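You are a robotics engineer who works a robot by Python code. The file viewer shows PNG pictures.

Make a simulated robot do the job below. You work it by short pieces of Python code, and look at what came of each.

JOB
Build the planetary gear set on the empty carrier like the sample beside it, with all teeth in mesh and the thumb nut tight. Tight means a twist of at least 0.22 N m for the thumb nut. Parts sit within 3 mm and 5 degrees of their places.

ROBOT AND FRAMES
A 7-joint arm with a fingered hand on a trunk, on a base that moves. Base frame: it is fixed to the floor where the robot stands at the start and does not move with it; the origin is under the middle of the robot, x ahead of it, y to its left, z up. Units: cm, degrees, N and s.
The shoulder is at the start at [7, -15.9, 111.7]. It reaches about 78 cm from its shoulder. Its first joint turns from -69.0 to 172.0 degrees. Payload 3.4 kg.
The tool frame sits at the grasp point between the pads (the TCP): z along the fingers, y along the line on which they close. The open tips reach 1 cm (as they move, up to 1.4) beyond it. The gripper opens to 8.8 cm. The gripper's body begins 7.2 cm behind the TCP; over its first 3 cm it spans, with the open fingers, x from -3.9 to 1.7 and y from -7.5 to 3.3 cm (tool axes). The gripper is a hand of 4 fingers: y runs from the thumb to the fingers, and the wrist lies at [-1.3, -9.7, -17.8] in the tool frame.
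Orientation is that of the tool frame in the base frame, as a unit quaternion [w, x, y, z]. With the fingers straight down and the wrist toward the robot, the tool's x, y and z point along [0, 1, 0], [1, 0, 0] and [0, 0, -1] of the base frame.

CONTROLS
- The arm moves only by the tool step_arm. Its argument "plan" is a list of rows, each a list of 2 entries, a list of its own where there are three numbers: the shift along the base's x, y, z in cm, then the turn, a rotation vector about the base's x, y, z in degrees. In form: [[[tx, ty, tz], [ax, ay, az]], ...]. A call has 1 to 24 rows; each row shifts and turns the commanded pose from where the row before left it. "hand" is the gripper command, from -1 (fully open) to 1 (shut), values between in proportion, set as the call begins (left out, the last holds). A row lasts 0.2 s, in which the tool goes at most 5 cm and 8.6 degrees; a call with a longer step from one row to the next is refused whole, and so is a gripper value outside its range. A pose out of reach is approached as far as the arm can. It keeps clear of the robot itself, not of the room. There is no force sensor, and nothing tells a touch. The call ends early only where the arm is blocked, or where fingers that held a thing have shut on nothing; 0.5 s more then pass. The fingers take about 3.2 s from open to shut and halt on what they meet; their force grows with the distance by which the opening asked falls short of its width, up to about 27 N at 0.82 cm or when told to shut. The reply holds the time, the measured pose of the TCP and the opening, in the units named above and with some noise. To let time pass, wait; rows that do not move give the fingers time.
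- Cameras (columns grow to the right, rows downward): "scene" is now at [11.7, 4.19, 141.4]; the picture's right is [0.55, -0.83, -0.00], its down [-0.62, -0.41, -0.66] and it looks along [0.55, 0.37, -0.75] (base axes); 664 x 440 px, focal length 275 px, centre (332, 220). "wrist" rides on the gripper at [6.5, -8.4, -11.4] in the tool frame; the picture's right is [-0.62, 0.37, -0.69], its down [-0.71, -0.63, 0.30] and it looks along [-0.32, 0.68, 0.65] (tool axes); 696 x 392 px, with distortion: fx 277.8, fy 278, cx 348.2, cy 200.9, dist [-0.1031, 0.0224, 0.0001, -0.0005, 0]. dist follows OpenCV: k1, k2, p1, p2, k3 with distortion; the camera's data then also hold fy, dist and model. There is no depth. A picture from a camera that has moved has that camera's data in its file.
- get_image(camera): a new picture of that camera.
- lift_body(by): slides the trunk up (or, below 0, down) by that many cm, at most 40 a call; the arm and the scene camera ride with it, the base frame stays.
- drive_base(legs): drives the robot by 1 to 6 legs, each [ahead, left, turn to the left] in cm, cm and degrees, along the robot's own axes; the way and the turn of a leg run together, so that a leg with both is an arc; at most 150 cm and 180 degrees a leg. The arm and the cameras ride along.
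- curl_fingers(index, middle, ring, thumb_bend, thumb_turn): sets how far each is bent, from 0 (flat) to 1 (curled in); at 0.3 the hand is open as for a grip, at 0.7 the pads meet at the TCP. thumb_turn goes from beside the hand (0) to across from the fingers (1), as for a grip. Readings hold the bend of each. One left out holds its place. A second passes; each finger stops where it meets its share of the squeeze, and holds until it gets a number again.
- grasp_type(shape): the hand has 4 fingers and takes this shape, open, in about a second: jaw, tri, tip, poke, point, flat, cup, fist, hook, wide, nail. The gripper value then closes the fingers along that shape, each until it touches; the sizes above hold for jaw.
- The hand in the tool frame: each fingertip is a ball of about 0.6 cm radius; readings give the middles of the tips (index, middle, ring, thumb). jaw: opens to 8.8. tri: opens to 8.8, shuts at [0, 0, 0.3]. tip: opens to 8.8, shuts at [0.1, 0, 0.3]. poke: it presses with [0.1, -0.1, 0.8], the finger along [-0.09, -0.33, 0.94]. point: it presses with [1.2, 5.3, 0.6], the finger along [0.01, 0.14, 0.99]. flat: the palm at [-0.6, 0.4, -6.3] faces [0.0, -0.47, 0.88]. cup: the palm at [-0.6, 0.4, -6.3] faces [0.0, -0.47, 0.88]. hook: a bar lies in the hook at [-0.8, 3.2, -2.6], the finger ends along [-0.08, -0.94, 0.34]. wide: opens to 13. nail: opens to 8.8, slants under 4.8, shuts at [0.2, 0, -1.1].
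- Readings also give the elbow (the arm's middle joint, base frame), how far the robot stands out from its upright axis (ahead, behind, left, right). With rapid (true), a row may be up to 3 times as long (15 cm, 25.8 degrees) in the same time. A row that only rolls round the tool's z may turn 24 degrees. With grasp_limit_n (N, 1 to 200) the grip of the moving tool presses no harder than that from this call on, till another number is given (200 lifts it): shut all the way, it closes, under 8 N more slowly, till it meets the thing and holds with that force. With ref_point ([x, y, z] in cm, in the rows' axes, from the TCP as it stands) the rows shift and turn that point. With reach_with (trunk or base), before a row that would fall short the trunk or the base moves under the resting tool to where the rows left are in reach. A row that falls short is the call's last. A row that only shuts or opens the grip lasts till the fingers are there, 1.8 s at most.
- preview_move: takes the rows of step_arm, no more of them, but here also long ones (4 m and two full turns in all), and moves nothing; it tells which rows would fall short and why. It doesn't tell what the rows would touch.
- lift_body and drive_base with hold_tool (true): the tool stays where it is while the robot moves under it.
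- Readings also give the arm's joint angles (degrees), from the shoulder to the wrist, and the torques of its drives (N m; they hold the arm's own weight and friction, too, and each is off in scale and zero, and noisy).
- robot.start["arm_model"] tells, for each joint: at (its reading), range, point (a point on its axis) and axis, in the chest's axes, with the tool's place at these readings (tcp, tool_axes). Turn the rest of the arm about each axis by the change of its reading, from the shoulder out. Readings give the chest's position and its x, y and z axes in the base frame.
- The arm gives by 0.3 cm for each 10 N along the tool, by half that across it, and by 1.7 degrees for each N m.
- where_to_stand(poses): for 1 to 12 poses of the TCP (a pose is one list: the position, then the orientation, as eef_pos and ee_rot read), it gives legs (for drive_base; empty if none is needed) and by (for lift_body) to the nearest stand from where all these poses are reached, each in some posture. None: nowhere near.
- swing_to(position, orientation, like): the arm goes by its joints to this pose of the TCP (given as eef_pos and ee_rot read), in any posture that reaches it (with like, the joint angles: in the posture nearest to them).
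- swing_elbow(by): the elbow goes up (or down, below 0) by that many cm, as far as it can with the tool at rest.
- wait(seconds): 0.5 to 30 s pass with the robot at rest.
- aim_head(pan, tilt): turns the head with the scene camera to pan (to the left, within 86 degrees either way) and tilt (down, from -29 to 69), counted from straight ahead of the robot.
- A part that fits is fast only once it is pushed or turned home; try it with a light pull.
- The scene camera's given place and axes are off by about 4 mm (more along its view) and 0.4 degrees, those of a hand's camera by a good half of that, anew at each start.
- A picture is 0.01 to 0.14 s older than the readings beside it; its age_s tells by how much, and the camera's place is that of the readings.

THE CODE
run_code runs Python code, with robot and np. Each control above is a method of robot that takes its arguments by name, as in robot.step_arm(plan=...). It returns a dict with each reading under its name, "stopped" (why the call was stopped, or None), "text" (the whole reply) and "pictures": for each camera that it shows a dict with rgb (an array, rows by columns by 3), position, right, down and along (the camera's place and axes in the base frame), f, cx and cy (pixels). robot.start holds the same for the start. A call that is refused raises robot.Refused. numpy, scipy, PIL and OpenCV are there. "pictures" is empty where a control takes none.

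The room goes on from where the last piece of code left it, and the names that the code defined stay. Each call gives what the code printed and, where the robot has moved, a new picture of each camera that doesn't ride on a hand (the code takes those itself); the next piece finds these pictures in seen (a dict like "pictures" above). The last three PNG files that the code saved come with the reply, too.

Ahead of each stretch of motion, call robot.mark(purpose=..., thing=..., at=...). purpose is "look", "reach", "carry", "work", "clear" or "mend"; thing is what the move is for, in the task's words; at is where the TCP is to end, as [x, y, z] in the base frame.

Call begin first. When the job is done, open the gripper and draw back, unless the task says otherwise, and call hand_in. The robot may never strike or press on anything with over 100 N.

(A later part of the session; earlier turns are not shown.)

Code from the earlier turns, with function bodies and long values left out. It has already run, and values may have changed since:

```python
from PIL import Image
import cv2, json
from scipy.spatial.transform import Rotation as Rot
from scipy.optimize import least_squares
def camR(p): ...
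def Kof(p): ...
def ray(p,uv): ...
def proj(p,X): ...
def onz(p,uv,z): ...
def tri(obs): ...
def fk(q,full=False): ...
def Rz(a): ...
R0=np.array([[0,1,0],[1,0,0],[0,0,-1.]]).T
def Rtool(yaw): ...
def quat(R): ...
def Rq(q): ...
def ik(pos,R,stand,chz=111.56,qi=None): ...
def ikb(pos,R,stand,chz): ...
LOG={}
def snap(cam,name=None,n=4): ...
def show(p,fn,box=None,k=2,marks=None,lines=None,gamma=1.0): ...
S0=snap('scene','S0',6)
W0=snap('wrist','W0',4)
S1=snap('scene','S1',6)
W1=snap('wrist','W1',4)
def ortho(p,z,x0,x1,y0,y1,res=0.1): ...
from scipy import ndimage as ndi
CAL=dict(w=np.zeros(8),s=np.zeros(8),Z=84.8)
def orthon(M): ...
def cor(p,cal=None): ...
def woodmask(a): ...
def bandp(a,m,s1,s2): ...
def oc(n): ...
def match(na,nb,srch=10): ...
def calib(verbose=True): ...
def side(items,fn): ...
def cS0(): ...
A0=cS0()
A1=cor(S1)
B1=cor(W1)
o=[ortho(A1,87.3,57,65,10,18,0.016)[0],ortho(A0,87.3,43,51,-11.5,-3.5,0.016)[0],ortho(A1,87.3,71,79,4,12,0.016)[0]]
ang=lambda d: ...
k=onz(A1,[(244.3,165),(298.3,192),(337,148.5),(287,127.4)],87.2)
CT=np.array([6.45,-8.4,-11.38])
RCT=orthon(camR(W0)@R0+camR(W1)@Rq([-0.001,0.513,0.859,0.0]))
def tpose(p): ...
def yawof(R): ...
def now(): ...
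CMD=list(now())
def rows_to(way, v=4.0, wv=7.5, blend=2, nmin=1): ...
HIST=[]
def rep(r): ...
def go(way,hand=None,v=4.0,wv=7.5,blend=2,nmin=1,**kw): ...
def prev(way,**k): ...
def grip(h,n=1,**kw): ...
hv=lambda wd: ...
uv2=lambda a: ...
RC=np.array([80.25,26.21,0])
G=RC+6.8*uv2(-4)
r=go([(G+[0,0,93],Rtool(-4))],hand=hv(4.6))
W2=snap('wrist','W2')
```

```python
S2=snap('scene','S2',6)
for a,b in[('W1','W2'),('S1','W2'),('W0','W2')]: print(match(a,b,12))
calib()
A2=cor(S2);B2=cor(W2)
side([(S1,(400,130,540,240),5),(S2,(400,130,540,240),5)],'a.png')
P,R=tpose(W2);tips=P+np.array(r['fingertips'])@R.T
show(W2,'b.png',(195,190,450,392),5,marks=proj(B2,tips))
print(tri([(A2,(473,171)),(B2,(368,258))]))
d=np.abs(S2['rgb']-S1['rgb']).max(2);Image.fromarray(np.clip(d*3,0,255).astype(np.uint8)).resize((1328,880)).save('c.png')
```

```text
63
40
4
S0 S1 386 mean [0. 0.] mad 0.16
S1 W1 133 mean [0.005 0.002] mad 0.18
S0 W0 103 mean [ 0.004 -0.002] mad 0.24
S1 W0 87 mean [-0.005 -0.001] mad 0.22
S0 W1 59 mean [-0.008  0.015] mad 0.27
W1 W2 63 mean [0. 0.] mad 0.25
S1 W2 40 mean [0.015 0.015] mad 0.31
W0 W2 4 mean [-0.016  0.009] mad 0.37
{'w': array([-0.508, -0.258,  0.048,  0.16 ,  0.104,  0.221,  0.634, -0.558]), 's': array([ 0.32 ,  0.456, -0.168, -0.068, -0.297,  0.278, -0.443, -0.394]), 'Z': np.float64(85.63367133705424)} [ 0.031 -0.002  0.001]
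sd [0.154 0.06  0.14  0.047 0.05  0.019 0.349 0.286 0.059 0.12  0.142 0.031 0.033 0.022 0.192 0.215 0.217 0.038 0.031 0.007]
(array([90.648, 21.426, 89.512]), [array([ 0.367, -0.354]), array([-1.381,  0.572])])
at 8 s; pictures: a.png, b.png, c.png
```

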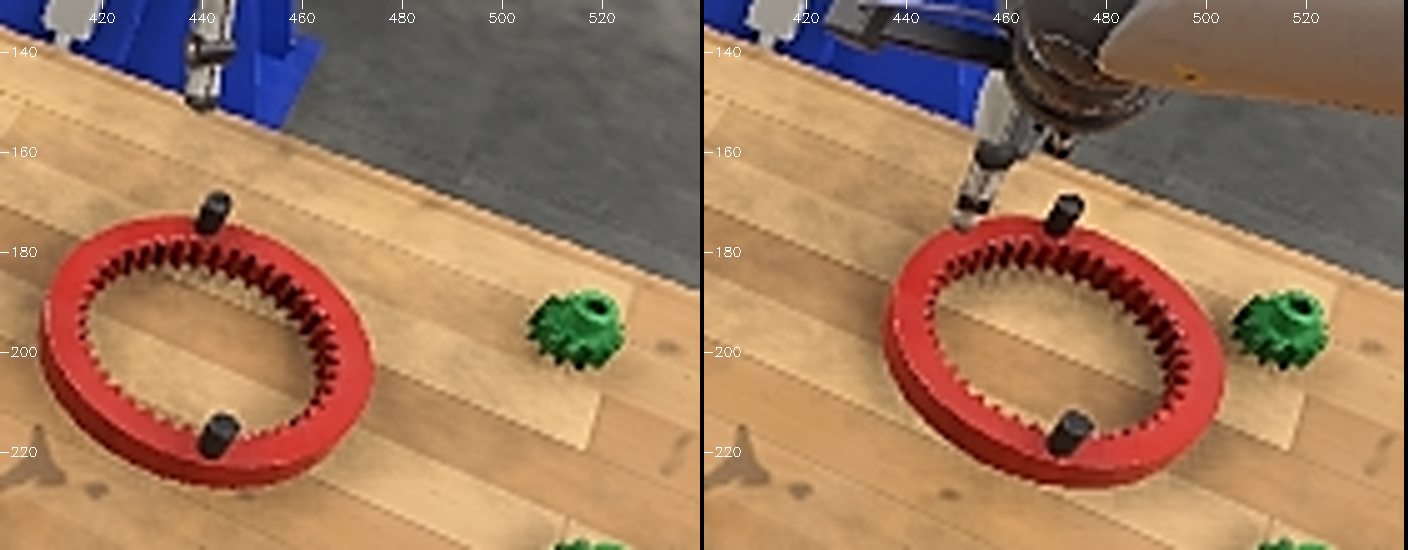

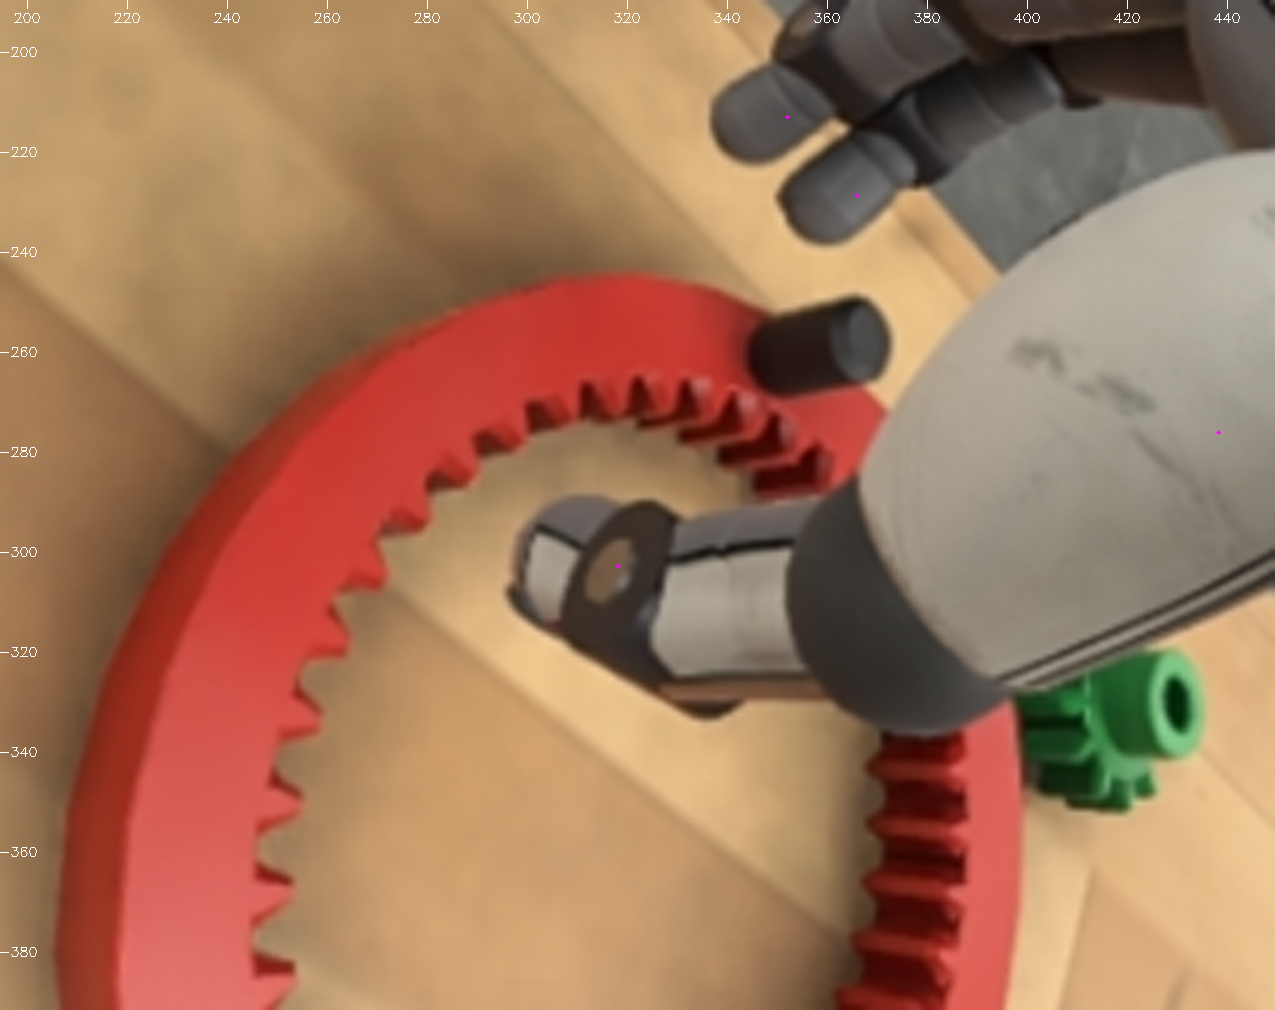

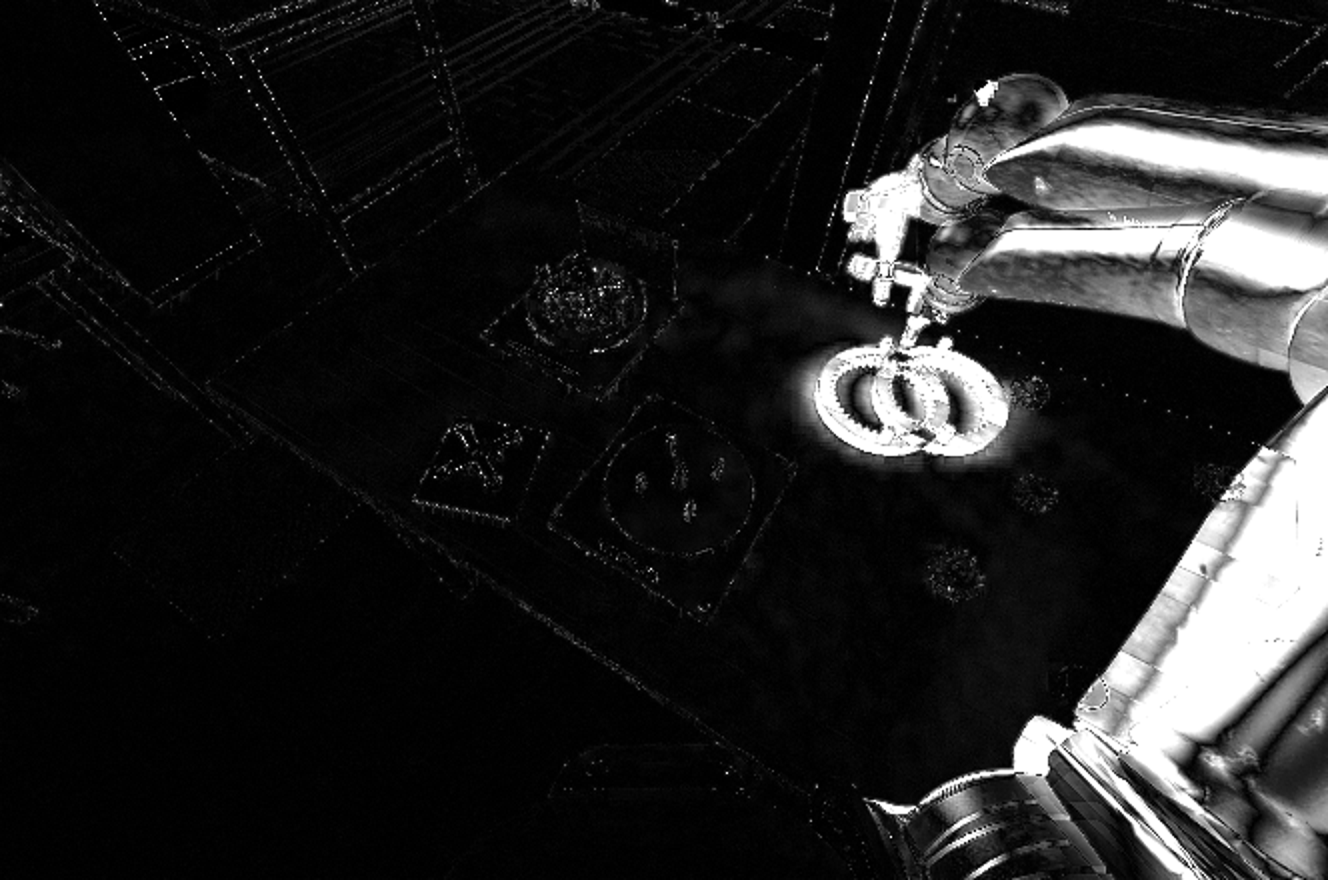

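```python
# --- edge-based model fitting ---
def gear_poly(N,rs,hs):
    pts=[]
    for k in range(N):
        a=2*np.pi*k/N
        for r_,h in list(zip(rs,[-h for h in hs]))+list(zip(rs,hs))[::-1]:
            t=a+h/r_;pts.append((r_*np.cos(t),r_*np.sin(t)))
    return np.array(pts)
def prim_edges(pr,cam):
    # returns points, tangents (local frame)
    if pr[0] in('gear','igear'):
        _,N,rs,hs,z0,z1=pr;Q=gear_poly(N,rs,hs);Q2=np.roll(Q,-1,0);M=(Q+Q2)/2;Tn=Q2-Q
        P=np.vstack([np.c_[M,np.full(len(M),z)] for z in(z0,z1)]);Tt=np.vstack([np.c_[Tn,np.zeros(len(M))]]*2)
        # vertical outline edges
        n=2*len(rs);Qt=Q.reshape(N,n,2);d=Qt-cam[:2];c=d.mean(1,keepdims=True)
        a=np.arctan2(c[...,0]*d[...,1]-c[...,1]*d[...,0],(c*d).sum(-1));V=[]
        for idx in(a.argmax(1),a.argmin(1)):
            q=Qt[np.arange(N),idx].copy();q[(idx==0)|(idx==n-1)]=np.nan
            for f in(0.25,0.5,0.75): V.append(np.c_[q,np.full(N,z0+f*(z1-z0))])
        V=np.vstack(V);return np.vstack([P,V]),np.vstack([Tt,np.tile([0,0,1.],(len(V),1))])
    if pr[0] in('cyl','hole'):
        _,cx,cy,r_,z0,z1=pr;n=48;t=np.arange(n)*2*np.pi/n
        P=np.vstack([np.c_[cx+r_*np.cos(t),cy+r_*np.sin(t),np.full(n,z)] for z in(z0,z1)]);Tt=np.vstack([np.c_[-np.sin(t),np.cos(t),0*t]]*2)
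        if pr[0]=='cyl':
            d=cam[:2]-[cx,cy];L=np.linalg.norm(d);a=np.arctan2(d[1],d[0]);b=np.arccos(r_/L) if L>r_ else np.nan
            V=np.array([[cx+r_*np.cos(a+sg*b),cy+r_*np.sin(a+sg*b),z0+f*(z1-z0)] for sg in(1,-1) for f in np.linspace(0.1,0.9,7)])
            P=np.vstack([P,V]);Tt=np.vstack([Tt,np.tile([0,0,1.],(len(V),1))])
        return P,Tt
    if pr[0]=='bar':
        _,a,l0,l1,hw,z0,z1=pr;u=uv2(a);v=uv2(a+90)
        P=np.array([u*l+v*sg*hw+[0,0,z] for z in(z0,z1) for sg in(1,-1) for l in np.linspace(l0,l1,16)]);return P,np.tile(u,(len(P),1))
def prim_in(pr,X,e=0.012):
    x,y,z=X[...,0],X[...,1],X[...,2]
    neg=pr[0] in('hole','igear');ee=-e if neg else e
    zi=(z>pr[-2]+ee)&(z<pr[-1]-ee)
    if pr[0] in('cyl','hole'): return zi&(np.hypot(x-pr[1],y-pr[2])<pr[3]-ee)
    if pr[0]=='bar':
        u=uv2(pr[1]);l=x*u[0]+y*u[1];return zi&(l>pr[2])&(l<pr[3])&(abs(-x*u[1]+y*u[0])<pr[4]-e)
    _,N,rs,hs,_,_=pr;r_=np.hypot(x,y);t=abs((np.arctan2(y,x)+np.pi/N)%(2*np.pi/N)-np.pi/N)*r_
    if pr[0]=='gear': return zi&((r_<rs[0]-e)|((r_<rs[-1]-e)&(t<np.interp(r_,rs,hs)-e)))
    return zi&(r_<rs[0]+e)&~((r_>rs[-1]+e)&(t<np.interp(r_,rs[::-1],hs[::-1])-e))
def solid(prims,X,e=0.012):
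    a=np.zeros(X.shape[:-1],bool);b=a.copy()
    for pr in prims:
        if pr[0] in('hole','igear'): b|=prim_in(pr,X,e)
        else: a|=prim_in(pr,X,e)
    return a&~b
def poseof(q): return np.array([q['x'],q['y'],q['z']]),Rot.from_rotvec(np.radians([q.get('tx',0),q.get('ty',0),0])).as_matrix()@Rz(q['a'])
def edges(mod,q,cam):
    t,R=poseof(q);c=(cam-t)@R;E=[prim_edges(pr,c) for pr in mod(q)]
    P=np.vstack([e[0] for e in E]);Tt=np.vstack([e[1] for e in E]);Tt=Tt/np.linalg.norm(Tt,axis=1,keepdims=True)
    return P@R.T+t,Tt@R.T
STEPS=np.r_[np.arange(0,1,0.025),np.arange(1,9,0.07)]
def visible(P,cam,objs):
    ok=np.isfinite(P).all(1);Pn=np.nan_to_num(P);d=cam-Pn;d/=np.linalg.norm(d,axis=1,keepdims=True)
    X=Pn[:,None]+d[:,None]*STEPS[None,:,None]
    for mod,q in objs:
        t,R=poseof(q);ok&=~solid(mod(q),(X-t)@R).any(1)
    return ok
def samp(img,uv):
    return np.stack([ndi.map_coordinates(img[...,c],[uv[...,1],uv[...,0]],order=3,prefilter=False,mode='nearest') for c in range(img.shape[2])],-1)
MASK={}
def setmask(n,polys):
    m=np.zeros(LOG[n]['rgb'].shape[:2],np.uint8)
    for pl in polys: cv2.fillPoly(m,[np.array(pl,np.int32)],1)
    MASK[n]=m>0
def vis_pts(mod,q,n,others=()):
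    p=cor(LOG[n]);P,Tt=edges(mod,q,p['position']);ok=visible(P,p['position'],[(mod,q)]+list(others))
    Pn=np.nan_to_num(P);uv=proj(p,Pn);H,Wd=p['rgb'].shape[:2];c=(Pn-p['position'])@camR(p).T
    ok&=(uv[:,0]>4)&(uv[:,1]>4)&(uv[:,0]<Wd-5)&(uv[:,1]<H-5)&(c[:,2]>1)
    if n in MASK: ok[ok]&=~MASK[n][uv[ok,1].round().astype(int),uv[ok,0].round().astype(int)]
    i=np.where(ok)[0]
    return p,i,P[i],Tt[i],uv[i]
def fit(mod,q,free,views,others=(),rng=(4,3,2,1.5,1.5),prior=None,feat=None,thr=6,verbose=True):
    q=dict(q);qp=dict(q)
    for sr in rng:
        ob=[]
        for n in views:
            p,i,P,Tt,uv=vis_pts(mod,q,n,others)
            if len(i)<3: continue
            t=proj(p,P+0.01*Tt)-uv;t/=np.linalg.norm(t,axis=1,keepdims=True);nn=np.c_[-t[:,1],t[:,0]]
            ss=np.arange(-sr-0.25,sr+0.26,0.125);img=p['rgb'] if feat is None else feat(p['rgb'])
            I=samp(img,uv[:,None]+nn[:,None]*ss[None,:,None]);g=np.linalg.norm(I[:,4:]-I[:,:-4],axis=2)/0.5;s2=ss[2:-2]
            pk=np.zeros_like(g,bool);pk[:,1:-1]=(g[:,1:-1]>=g[:,:-2])&(g[:,1:-1]>g[:,2:])
            sc=g*pk*np.exp(-0.5*(s2/(0.7*sr))**2);j=sc.argmax(1);gm=g[np.arange(len(j)),j];ok=(sc.max(1)>0)&(gm>thr)
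            ob.append((p,i[ok],(uv+nn*s2[j][:,None])[ok],nn[ok],np.clip(gm[ok]/25,0.2,1)))
        def f(x):
            qq=dict(q);qq.update(zip(free,x));R=[]
            for p,i,tg,nn,wt in ob:
                P,_=edges(mod,qq,p['position']);R.append(np.nan_to_num(((proj(p,P[i])-tg)*nn).sum(1))*wt/0.35)
            for k,sg in (prior or {}).items(): R.append([(qq[k]-qp[k])/sg/3]*9)
            return np.concatenate(R)
        r=least_squares(f,[q[k] for k in free],loss='cauchy',x_scale='jac',max_nfev=15);q.update(zip(free,map(float,r.x)))
    sd=np.sqrt(np.diag(np.linalg.pinv(r.jac.T@r.jac)));q['cost']=float(np.median(abs(r.fun))*0.35)
    if verbose: print(' '.join('%s=%.3f(%.3f)'%(k,q[k],s_) for k,s_ in zip(free,sd)),'| n',[len(o[1]) for o in ob],'med px %.2f'%q['cost'])
    return q
def ov(n,objs,k=6,pad=12,box=None):
    uv=np.vstack([vis_pts(m,q,n,[o for o in objs if o[1] is not q])[4] for m,q in objs])
    if box is None: box=(*(uv.min(0)-pad),*(uv.max(0)+pad))
    return (LOG[n],box,k,dict(marks=uv))
def m_ring(q):
    u=q['rk']*uv2(q['ak'])
    return [('cyl',0,0,q['ro'],0,q['h']),('igear',40,[q['r0'],6.0,q['r2']],[q['h0'],q['h1'],q['h2']],0,q['h']),('cyl',u[0],u[1],q['kr'],q['h']-0.02,q['hk']),('cyl',-u[0],-u[1],q['kr'],q['h']-0.02,q['hk'])]
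setmask('W2',[[(292,285),(360,283),(372,255),(400,225),(440,212),(696,212),(696,392),(440,392),(440,315),(400,338),(375,342),(330,338),(292,315)]])
setmask('S2',[[(446,150),(460,150),(458,178),(446,178)]])
setmask('W1',[[(272,335),(293,315),(310,300),(400,260),(400,392),(330,356),(295,365),(272,360)]])
k=onz(A2,[(473,171),(474,214.5)],89.6);print(k,k.mean(0),ang(k[0]-k[1]))
qr=dict(x=k.mean(0)[0],y=k.mean(0)[1],z=CAL['Z'],a=16.5,ak=0,ro=7.9,h=2.1,r0=6.35,r2=5.75,h0=0.33,h1=0.18,h2=0.07,rk=7.15,kr=0.62,hk=4.0)
best=[]
for a in (16.5,21):
    q=dict(qr,a=a,ak=16.5-a);best.append(fit(m_ring,q,['x','y','a','ak'],['W2','S2']))
qr=min(best,key=lambda q:q['cost'])
qr=fit(m_ring,qr,['x','y','a','ak','ro','h','r0','r2','h0','h1','h2','rk','kr','hk'],['W2','S2'],rng=(2,1.5,1.5))
side([ov('W2',[(m_ring,qr)],6)],'a.png')
```

```text
[[90.373 21.495 89.6  ]
 [76.781 18.302 89.6  ]] [83.577 19.898 89.6  ] 13.220456188985036
x=83.671(0.008) y=19.905(0.006) a=14.338(0.089) ak=-0.689(0.150) | n [190, 549] med px 0.48
x=83.677(0.008) y=19.937(0.007) a=22.260(0.073) ak=-8.666(0.138) | n [197, 557] med px 0.46
x=83.783(0.009) y=19.890(0.007) a=22.190(0.179) ak=-8.805(0.203) ro=7.848(0.007) h=1.914(0.015) r0=6.303(0.011) r2=5.852(0.009) h0=0.789(0.068) h1=-0.494(0.045) h2=0.294(0.037) rk=7.090(0.010) kr=0.680(0.006) hk=3.939(0.016) | n [206, 516] med px 0.24
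at 8 s; pictures: a.png
```

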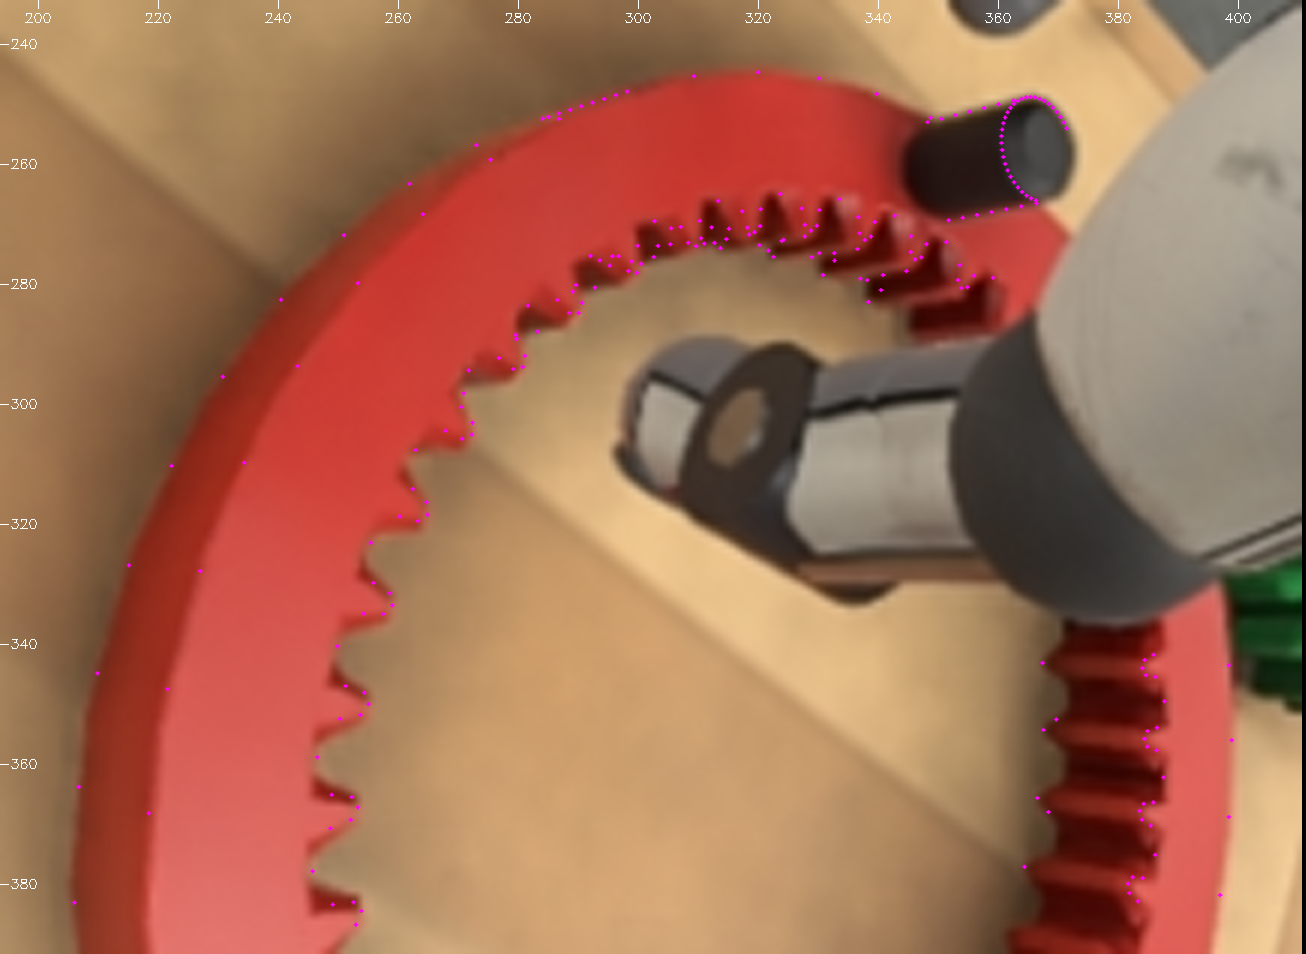

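```python
_pe=prim_edges
def prim_edges(pr,cam):
    if pr[0] in('cyl','hole'):
        _,cx,cy,r_,z0,z1=pr;n=180 if r_>4 else 36;t=np.arange(n)*2*np.pi/n
        P=np.vstack([np.c_[cx+r_*np.cos(t),cy+r_*np.sin(t),np.full(n,z)] for z in(z0,z1)]);Tt=np.vstack([np.c_[-np.sin(t),np.cos(t),0*t]]*2)
        if pr[0]=='cyl':
            d=cam[:2]-[cx,cy];L=np.linalg.norm(d);a=np.arctan2(d[1],d[0]);b=np.arccos(r_/L) if L>r_ else np.nan
            V=np.array([[cx+r_*np.cos(a+sg*b),cy+r_*np.sin(a+sg*b),z0+f*(z1-z0)] for sg in(1,-1) for f in np.linspace(0.1,0.9,9)])
            P=np.vstack([P,V]);Tt=np.vstack([Tt,np.tile([0,0,1.],(len(V),1))])
        return P,Tt
    return _pe(pr,cam)
def m_ring(q):
    return [('cyl',0,0,q['ro'],0,q['h']),('igear',40,[q['r0'],(q['r0']+q['r2'])/2,q['r2']],[q['h0'],(q['h0']+q['h2'])/2,q['h2']],0,q['h']),('cyl',q['rk'],0,q['kr'],q['h'],q['hk']),('cyl',-q['rk'],0,q['kr'],q['h'],q['hk'])]
qr.update(a=13.4,r0=6.35,r2=5.75,h0=0.3,h2=0.07,h=2.0)
qr=fit(m_ring,qr,['x','y','a','ro','h','r0','r2','h0','h2','rk','kr','hk'],['W2','S2'],rng=(2,1.5,1.5,1),prior=dict(h0=.05,h2=.03))
qr1=fit(m_ring,dict(qr,x=80.3,y=26.2,a=16.5),['x','y','a'],['W1','S1'])
qr1=fit(m_ring,qr1,['x','y','a','ro','h','r0','r2','h0','h2','rk','kr','hk'],['W1','S1'],rng=(2,1.5,1.5,1),prior=dict(h0=.05,h2=.03))
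side([ov('W2',[(m_ring,qr)],6)],'a.png')
show(W2,'b.png',(385,310,445,362),16)
```

```text
x=83.800(0.005) y=19.891(0.005) a=13.124(0.045) ro=7.844(0.005) h=1.922(0.010) r0=6.310(0.011) r2=5.863(0.008) h0=0.252(0.012) h2=0.076(0.009) rk=7.101(0.009) kr=0.669(0.006) hk=3.906(0.016) | n [315, 760] med px 0.22
x=80.379(0.004) y=26.181(0.004) a=16.506(0.047) | n [376, 789] med px 0.25
x=80.410(0.007) y=26.177(0.005) a=16.542(0.052) ro=7.861(0.006) h=1.824(0.014) r0=6.263(0.012) r2=5.815(0.011) h0=0.301(0.014) h2=0.110(0.011) rk=7.097(0.013) kr=0.653(0.008) hk=3.875(0.020) | n [348, 772] med px 0.21
at 8 s; pictures: a.png, b.png
```

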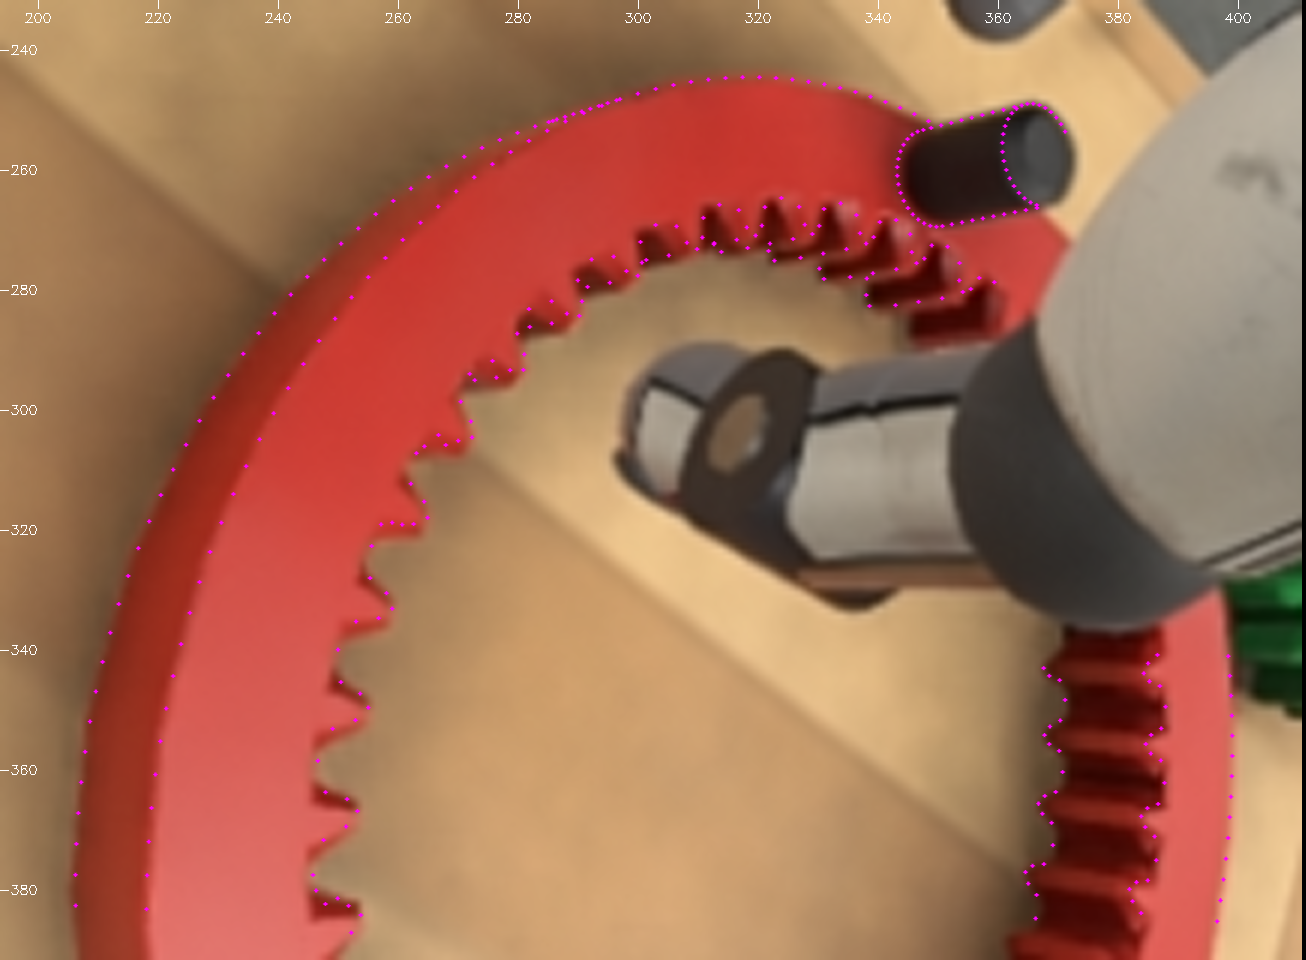

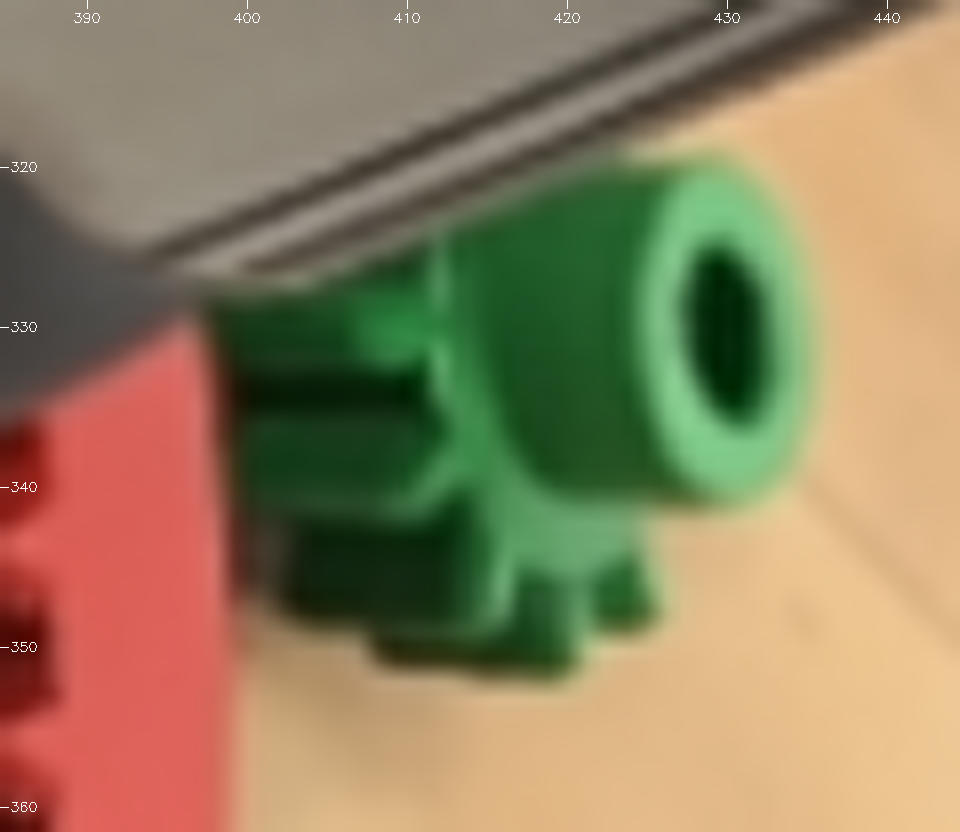

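```python
DT=np.array([0.23,-0.14,0.25])   # where the fingers are seen, against the readings (tool axes)
RC=np.array([qr['x'],qr['y'],0]);yw=13.2-22.5;Rg=Rtool(yw)
G=RC+6.875*uv2(yw)+[0,0,CAL['Z']+1.05]-Rg@(DT+[0,-0.07,0.25]);print(G)
robot.mark(purpose='reach',thing='ring gear',at=G.tolist())
r=go([(G+[0,0,4.9],Rg),(G,Rg)],v=3,blend=1)
W3=snap('wrist','W3');S3=snap('scene','S3')
HM=[[(292,285),(360,283),(372,255),(400,225),(440,212),(696,212),(696,392),(440,392),(440,315),(400,338),(375,342),(330,338),(292,315)],[(333,205),(380,165),(450,155),(450,215),(400,215),(365,242),(347,238)]]
setmask('W3',HM)
q3=fit(m_ring,qr,['x','y','z','a'],['W3'])
side([ov('W3',[(m_ring,q3)],3,box=(40,120,480,392))],'a.png')
```

```text
[90.755 18.519 87.184]
t 9.4 stop None tcp [90.641 18.62  87.227] yaw -9.49 err [-0.114  0.101  0.043] rot err [-0.063  0.252 -0.194] eef [90.72, 18.61, 87.28] w 4.51
  tips [[0.69, 2.91, 0.31], [-0.68, 2.83, 0.22], [-2.08, -0.57, -4.7], [0.0, -3.02, 0.17]] q [123.9, 38.3, 11.7, 76.6, 91.7, 30.3, -103.6] tau [11.25, -5.07, 0.83, -3.07, -0.27, -0.22, 0.14]
x=83.821(0.004) y=20.002(0.003) z=85.624(0.007) a=12.874(0.043) | n [272] med px 0.37
at 9 s; pictures: scene, a.png
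```

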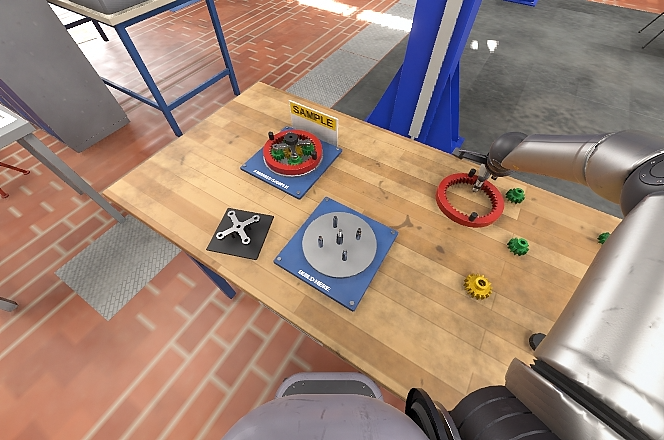

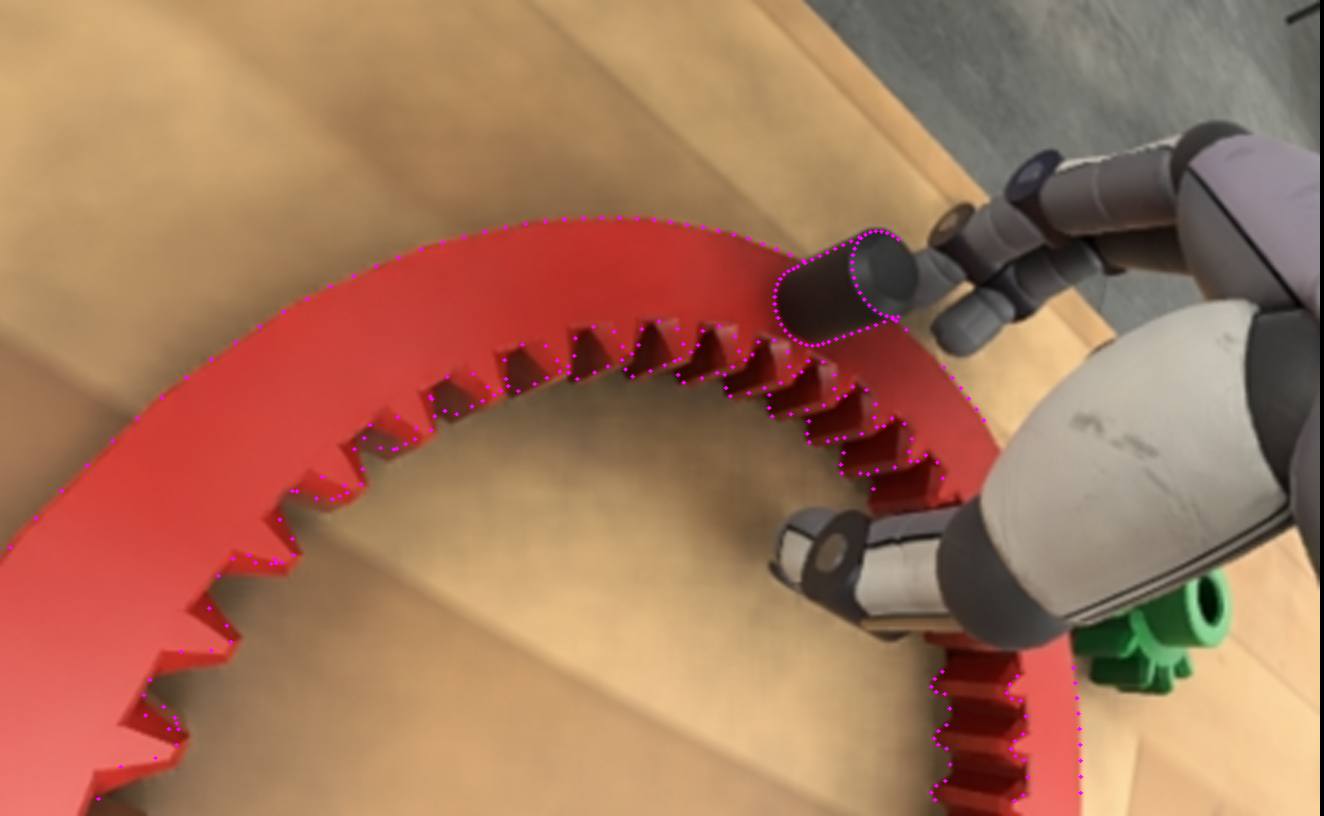

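```python
r=grip(1)
W4=snap('wrist','W4')
robot.mark(purpose='carry',thing='ring gear',at=[60.2,48.6,89.1])
r=go([(G+[0,0,2.5],Rg)],v=0.8,blend=1)
W5=snap('wrist','W5');S5=snap('scene','S5')
side([(W4,(40,120,480,392),1.6),(W5,(40,120,480,392),1.6)],'a.png')
show(S5,'b.png',(420,130,540,240),6)
```

```text
t 11.7 stop None tcp [90.658 18.597 87.208] yaw -9.56 err [-0.097  0.078  0.024] rot err [-0.04   0.221 -0.259] eef [90.73, 18.59, 87.26] w 1.17
  tips [[0.58, 1.14, 0.24], [-0.43, 1.11, 0.15], [-2.13, -0.62, -5.09], [0.17, -1.4, 0.19]] q [123.9, 38.3, 11.7, 76.6, 91.6, 30.2, -103.4] tau [11.48, -4.97, 1.52, -2.91, -0.09, -0.05, 0.05]
t 13.7 stop None tcp [90.521 18.609 89.678] yaw -9.40 err [-0.234  0.09  -0.005] rot err [-0.182 -0.188 -0.097] eef [90.57, 18.56, 89.57] w 0.93
  tips [[1.01, 0.94, 0.26], [-0.55, 1.17, 0.22], [-2.15, -0.42, -5.5], [0.04, -1.42, 0.19]] q [128.0, 39.1, 11.6, 78.5, 92.4, 32.6, -105.4] tau [13.77, -5.76, 1.71, -3.48, -0.3, -0.14, 0.17]
at 14 s; pictures: scene, a.png, b.png
```

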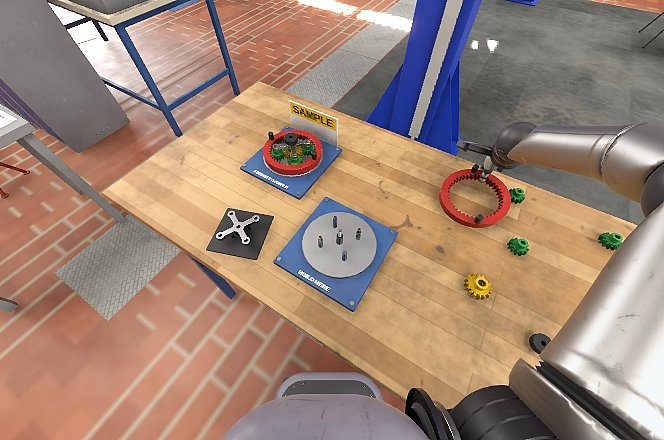

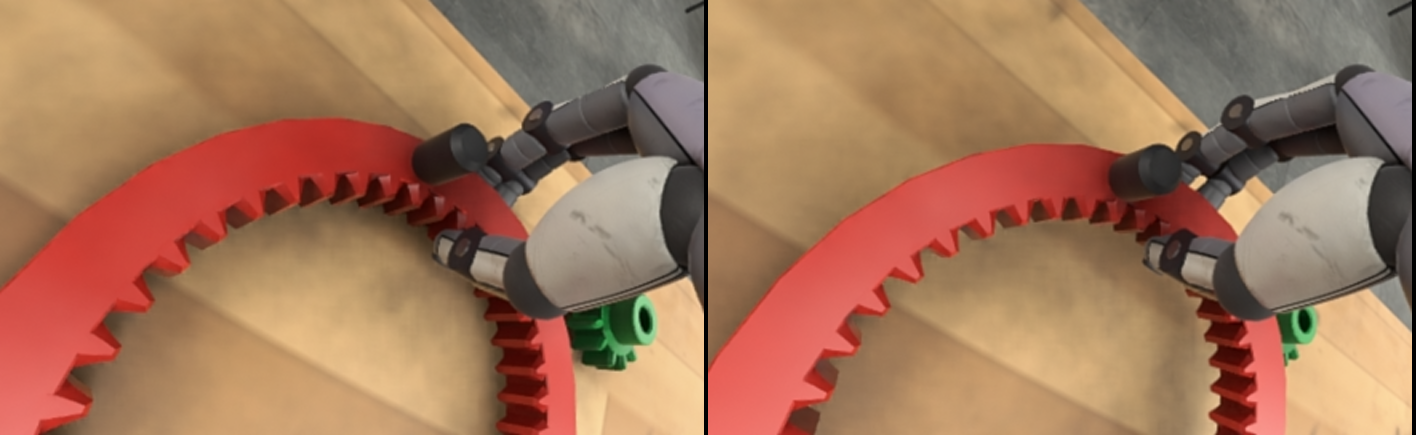

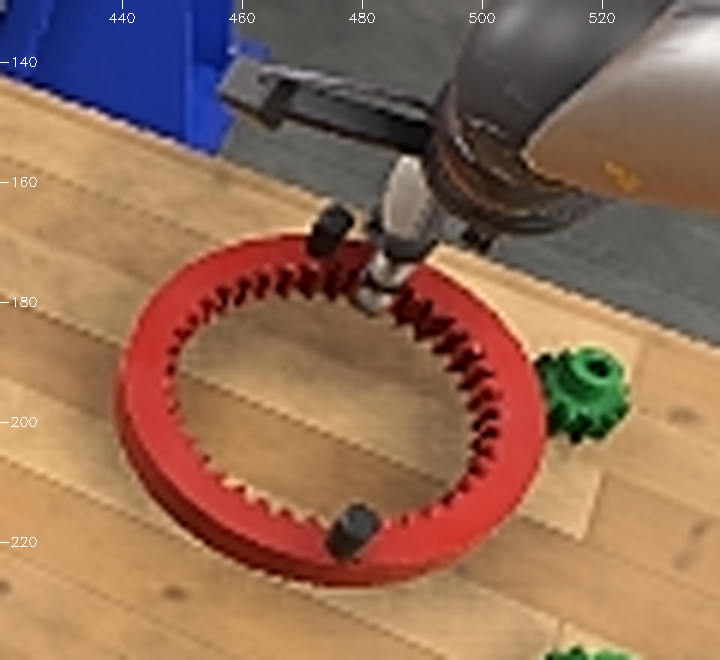

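```python
HMc=[[(306,262),(330,258),(362,266),(372,250),(400,225),(440,212),(696,212),(696,392),(440,392),(440,300),(400,320),(375,324),(350,305),(306,290)],[(340,195),(380,165),(450,155),(450,215),(400,225),(365,250),(340,232)]]
for n in('W4','W5'): setmask(n,HMc)
setmask('S5',[[(478,150),(495,150),(490,184),(477,184)]])
F6=['x','y','z','a','tx','ty']
q4=fit(m_ring,q3,F6,['W4'],rng=(6,4,3,2,1.5))
bs=[]
for t in(5,8,10):
    ax=-uv2(yw+90)*t
    q=dict(q4,z=q4['z']+2.45-6.9*np.radians(t),tx=ax[0],ty=ax[1],x=q4['x']+0.15)
    bs.append(fit(m_ring,q,F6,['W5','S5'],rng=(6,4,3,2,1.5,1.5)))
q5=min(bs,key=lambda q:q['cost'])
def lowest(q):
    t,R=poseof(q);P=np.array([t+R@(7.85*uv2(a)) for a in range(0,360,5)]);return P[P[:,2].argmin()]
print(lowest(q5),CAL['Z'])
side([ov('W5',[(m_ring,q5)],2,box=(40,120,480,392)),ov('S5',[(m_ring,q5)],6)],'a.png')
```

```text
Traceback (most recent call last):
  File "code19", line 6, in <module>
    q4=fit(m_ring,q3,F6,['W4'],rng=(6,4,3,2,1.5))
  File "code15", line 94, in fit
    r=least_squares(f,[q[k] for k in free],loss='cauchy',x_scale='jac',max_nfev=15);q.update(zip(free,map(float,r.x)))
                       ~^^^
KeyError: 'tx'
at 14 s; pictures: none, as the robot has not moved
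```

```python
q4=fit(m_ring,dict(q3,tx=0.01,ty=0.01),F6,['W4'],rng=(6,4,3,2,1.5))
bs=[]
for t in(5,8,10):
    ax=-uv2(yw+90)*t
    q=dict(q4,z=q4['z']+2.45-6.9*np.radians(t),tx=ax[0],ty=ax[1],x=q4['x']+0.15)
    bs.append(fit(m_ring,q,F6,['W5','S5'],rng=(6,4,3,2,1.5,1.5)))
q5=min(bs,key=lambda q:q['cost'])
def lowest(q):
    t,R=poseof(q);P=np.array([t+R@(7.85*uv2(a)) for a in range(0,360,5)]);return P[P[:,2].argmin()]
print(lowest(q5),CAL['Z'])
side([ov('W5',[(m_ring,q5)],2,box=(40,120,480,392)),ov('S5',[(m_ring,q5)],6)],'a.png')
```

```text
x=83.720(0.005) y=20.029(0.003) z=85.670(0.013) a=13.171(0.042) tx=-0.122(0.069) ty=0.678(0.146) | n [260] med px 0.34
x=83.905(0.015) y=19.132(0.008) z=86.771(0.017) a=17.669(0.096) tx=-3.883(0.116) ty=-8.744(0.108) | n [151, 719] med px 0.29
x=83.658(0.005) y=19.213(0.004) z=86.991(0.007) a=18.299(0.039) tx=-3.267(0.060) ty=-8.307(0.078) | n [242, 729] med px 0.25
x=83.658(0.005) y=19.210(0.004) z=86.990(0.007) a=18.302(0.040) tx=-3.270(0.061) ty=-8.291(0.078) | n [237, 729] med px 0.25
[76.452 22.078 85.774] 85.63367133705424
at 14 s; pictures: a.png
```

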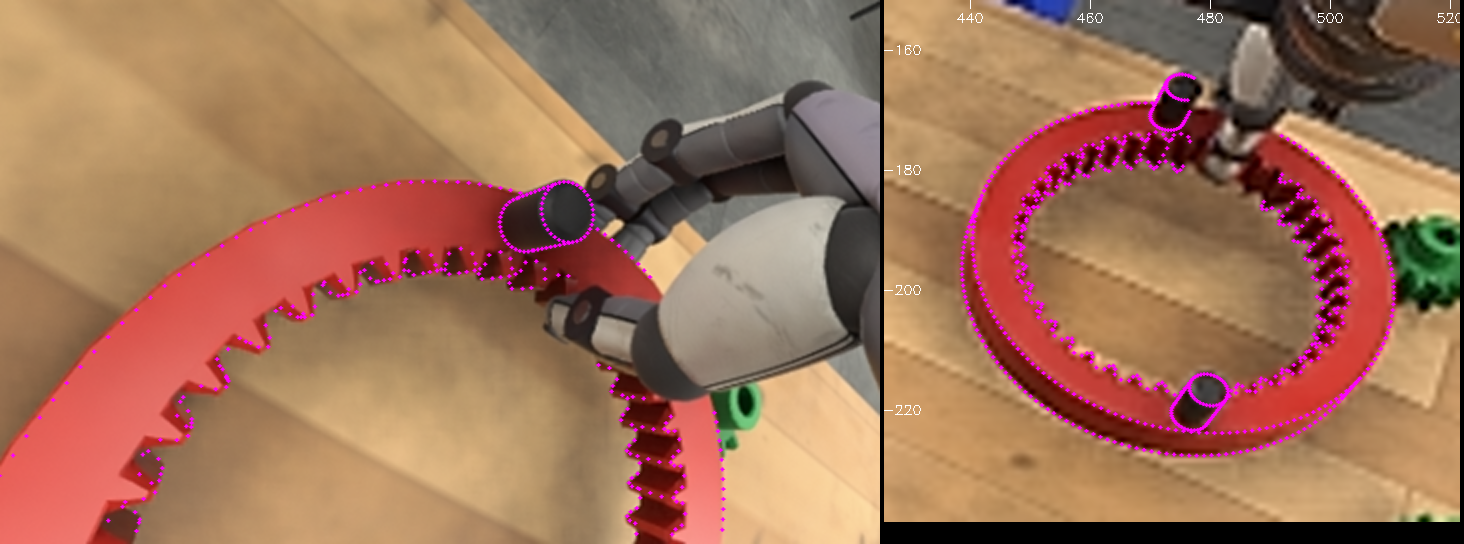

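```python
def carry(q,na,nb):
    Pa,Ra=tpose(LOG[na]) if isinstance(na,str) else na
    Pb,Rb=tpose(LOG[nb]) if isinstance(nb,str) else nb
    t,R=poseof(q);return setpose(q,Pb+Rb@Ra.T@(t-Pa),Rb@Ra.T@R)
def setpose(q,t,R):
    z=R[:,2];ax=np.cross([0,0,1],z);n=np.linalg.norm(ax);rv=ax/max(n,1e-12)*np.arctan2(n,z[2])
    Rr=Rot.from_rotvec(rv).as_matrix().T@R
    return dict(q,x=t[0],y=t[1],z=t[2],tx=np.degrees(rv[0]),ty=np.degrees(rv[1]),a=ang(Rr[:2,0]))
r=go([(G+[0,0,4.5],Rg)],v=0.8,blend=1)
W6=snap('wrist','W6');S6=snap('scene','S6');setmask('W6',HMc);setmask('S6',[[(480,145),(499,145),(494,180),(480,180)]])
q6=fit(m_ring,carry(q5,'W5','W6'),F6,['W6','S6'],rng=(6,6,4,3,2,1.5,1.5));print(lowest(q6))
side([ov('W6',[(m_ring,q6)],2,box=(40,120,480,392)),ov('S6',[(m_ring,q6)],6)],'a.png')
```

```text
t 15.1 stop None tcp [90.591 18.532 91.707] yaw -9.53 err [-0.164  0.013  0.024] rot err [ 0.168  0.079 -0.226] eef [90.76, 18.56, 91.84] w 0.93
  tips [[1.01, 0.94, 0.26], [-0.55, 1.17, 0.22], [-2.15, -0.42, -5.5], [0.04, -1.42, 0.19]] q [130.5, 40.0, 12.7, 78.4, 94.8, 35.2, -109.3] tau [13.68, -5.91, 2.13, -4.08, -0.25, -0.23, 0.14]
x=83.675(0.005) y=19.228(0.004) z=89.068(0.007) a=17.764(0.043) tx=-3.278(0.065) ty=-8.339(0.079) | n [277, 712] med px 0.25
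[76.498 22.163 87.845]
at 15 s; pictures: scene, a.png
```

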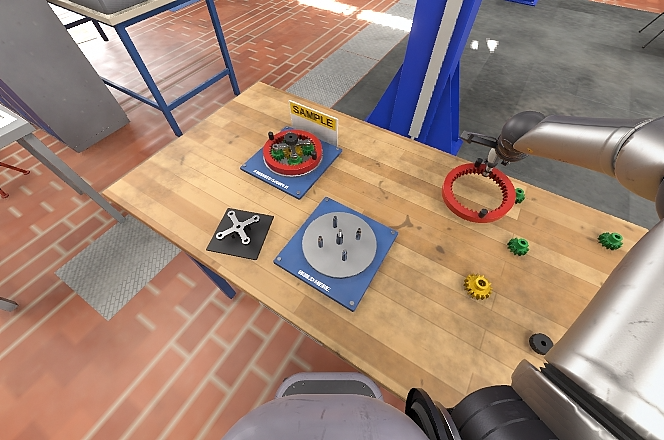

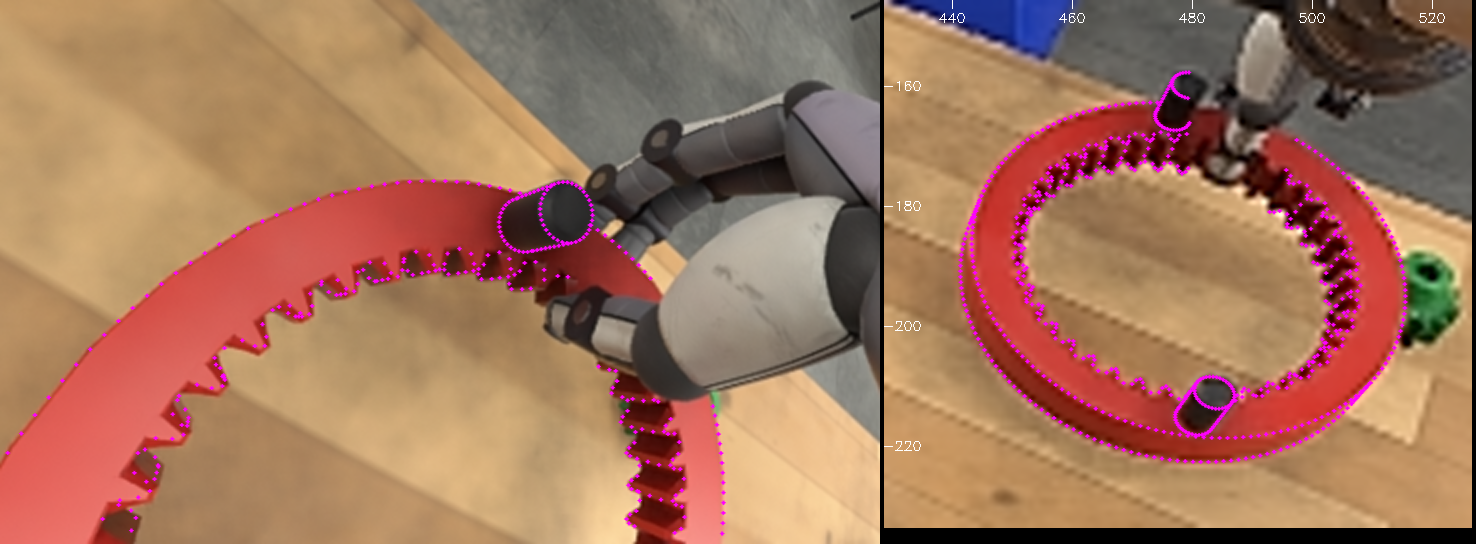

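```python
for a,b in[('W1','W3'),('W2','W3'),('W2','W5'),('W2','W6'),('W1','W6'),('W4','W6')]: print(match(a,b,10),end=' ')
calib()
def m_car(q):
    L=[('cyl',0,0,q['rd'],-q['hd'],0),('cyl',0,0,q['rc'],0,q['hc']),('cyl',0,0,q['rs'],q['hc'],q['hs'])]
    for k in range(4):
        u=q['rp']*uv2(90*k);L+=[('cyl',u[0],u[1],q['r1'],0,q['h1']),('cyl',u[0],u[1],q['r2'],q['h1'],q['h2'])]
    return L
A1=cor(S1);c=onz(A1,(339.3,241.8),87.5)
qc=dict(x=c[0],y=c[1],z=87.5,a=41.7,rd=8.0,hd=0.8,rc=0.62,hc=2.9,rs=0.35,hs=5.2,rp=4.2,r1=0.45,h1=2.8,r2=0.28,h2=3.6)
qc=fit(m_car,qc,['x','y','z','a','rd'],['S0','S1','S6'],rng=(2,2,1.5,1))
qc=fit(m_car,qc,['x','y','z','a','rd','hd','rc','hc','rs','hs','rp','r1','h1','r2','h2'],['S0','S1','S6'],rng=(1.5,1,1))
side([ov('S0',[(m_car,qc)],8,5),ov('S6',[(m_car,qc)],8,5)],'a.png')
```

```text
13 20 33 36 21 21 S0 S1 386 mean [ 0.001 -0.002] mad 0.17
S1 W1 133 mean [0.002 0.004] mad 0.21
S0 W0 103 mean [ 0.006 -0.009] mad 0.25
S1 W0 87 mean [-0.005 -0.004] mad 0.24
S0 W1 59 mean [-0.006  0.027] mad 0.28
W1 W2 63 mean [0.004 0.007] mad 0.33
S1 W2 40 mean [0.016 0.017] mad 0.36
W0 W2 4 mean [-0.033 -0.007] mad 0.5
W1 W3 13 mean [ 0.009 -0.052] mad 1.15
W2 W3 20 mean [-0.    -0.051] mad 1.01
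W2 W5 33 mean [ 0.09  -0.077] mad 3.05
W2 W6 36 mean [-0.02   0.022] mad 0.82
W1 W6 21 mean [-0.019  0.017] mad 0.7
W4 W6 21 mean [0.005 0.087] mad 1.47
{'w': array([-0.401, -0.19 , -0.083,  0.296,  0.158,  0.243,  0.836,  0.774]), 's': array([ 0.356,  0.441, -0.263, -0.067, -0.26 ,  0.301, -0.511, -0.352]), 'Z': np.float64(85.79174902781786)} [0.072 0.032 0.002]
sd [0.123 0.059 0.109 0.061 0.051 0.016 0.308 0.395 0.052 0.102 0.116 0.034 0.031 0.018 0.184 0.24  0.173 0.03  0.024 0.007]
x=56.945(0.012) y=42.263(0.007) z=87.717(0.020) a=41.403(0.076) rd=8.132(0.005) | n [949, 970, 969] med px 0.25
x=56.902(0.012) y=42.235(0.007) z=87.781(0.023) a=41.869(0.067) rd=8.118(0.006) hd=0.901(0.025) rc=0.683(0.009) hc=2.850(0.027) rs=0.340(0.008) hs=4.843(0.024) rp=4.177(0.005) r1=0.461(0.005) h1=2.881(0.019) r2=0.388(0.005) h2=3.630(0.018) | n [909, 955, 954] med px 0.18
at 15 s; pictures: a.png
```

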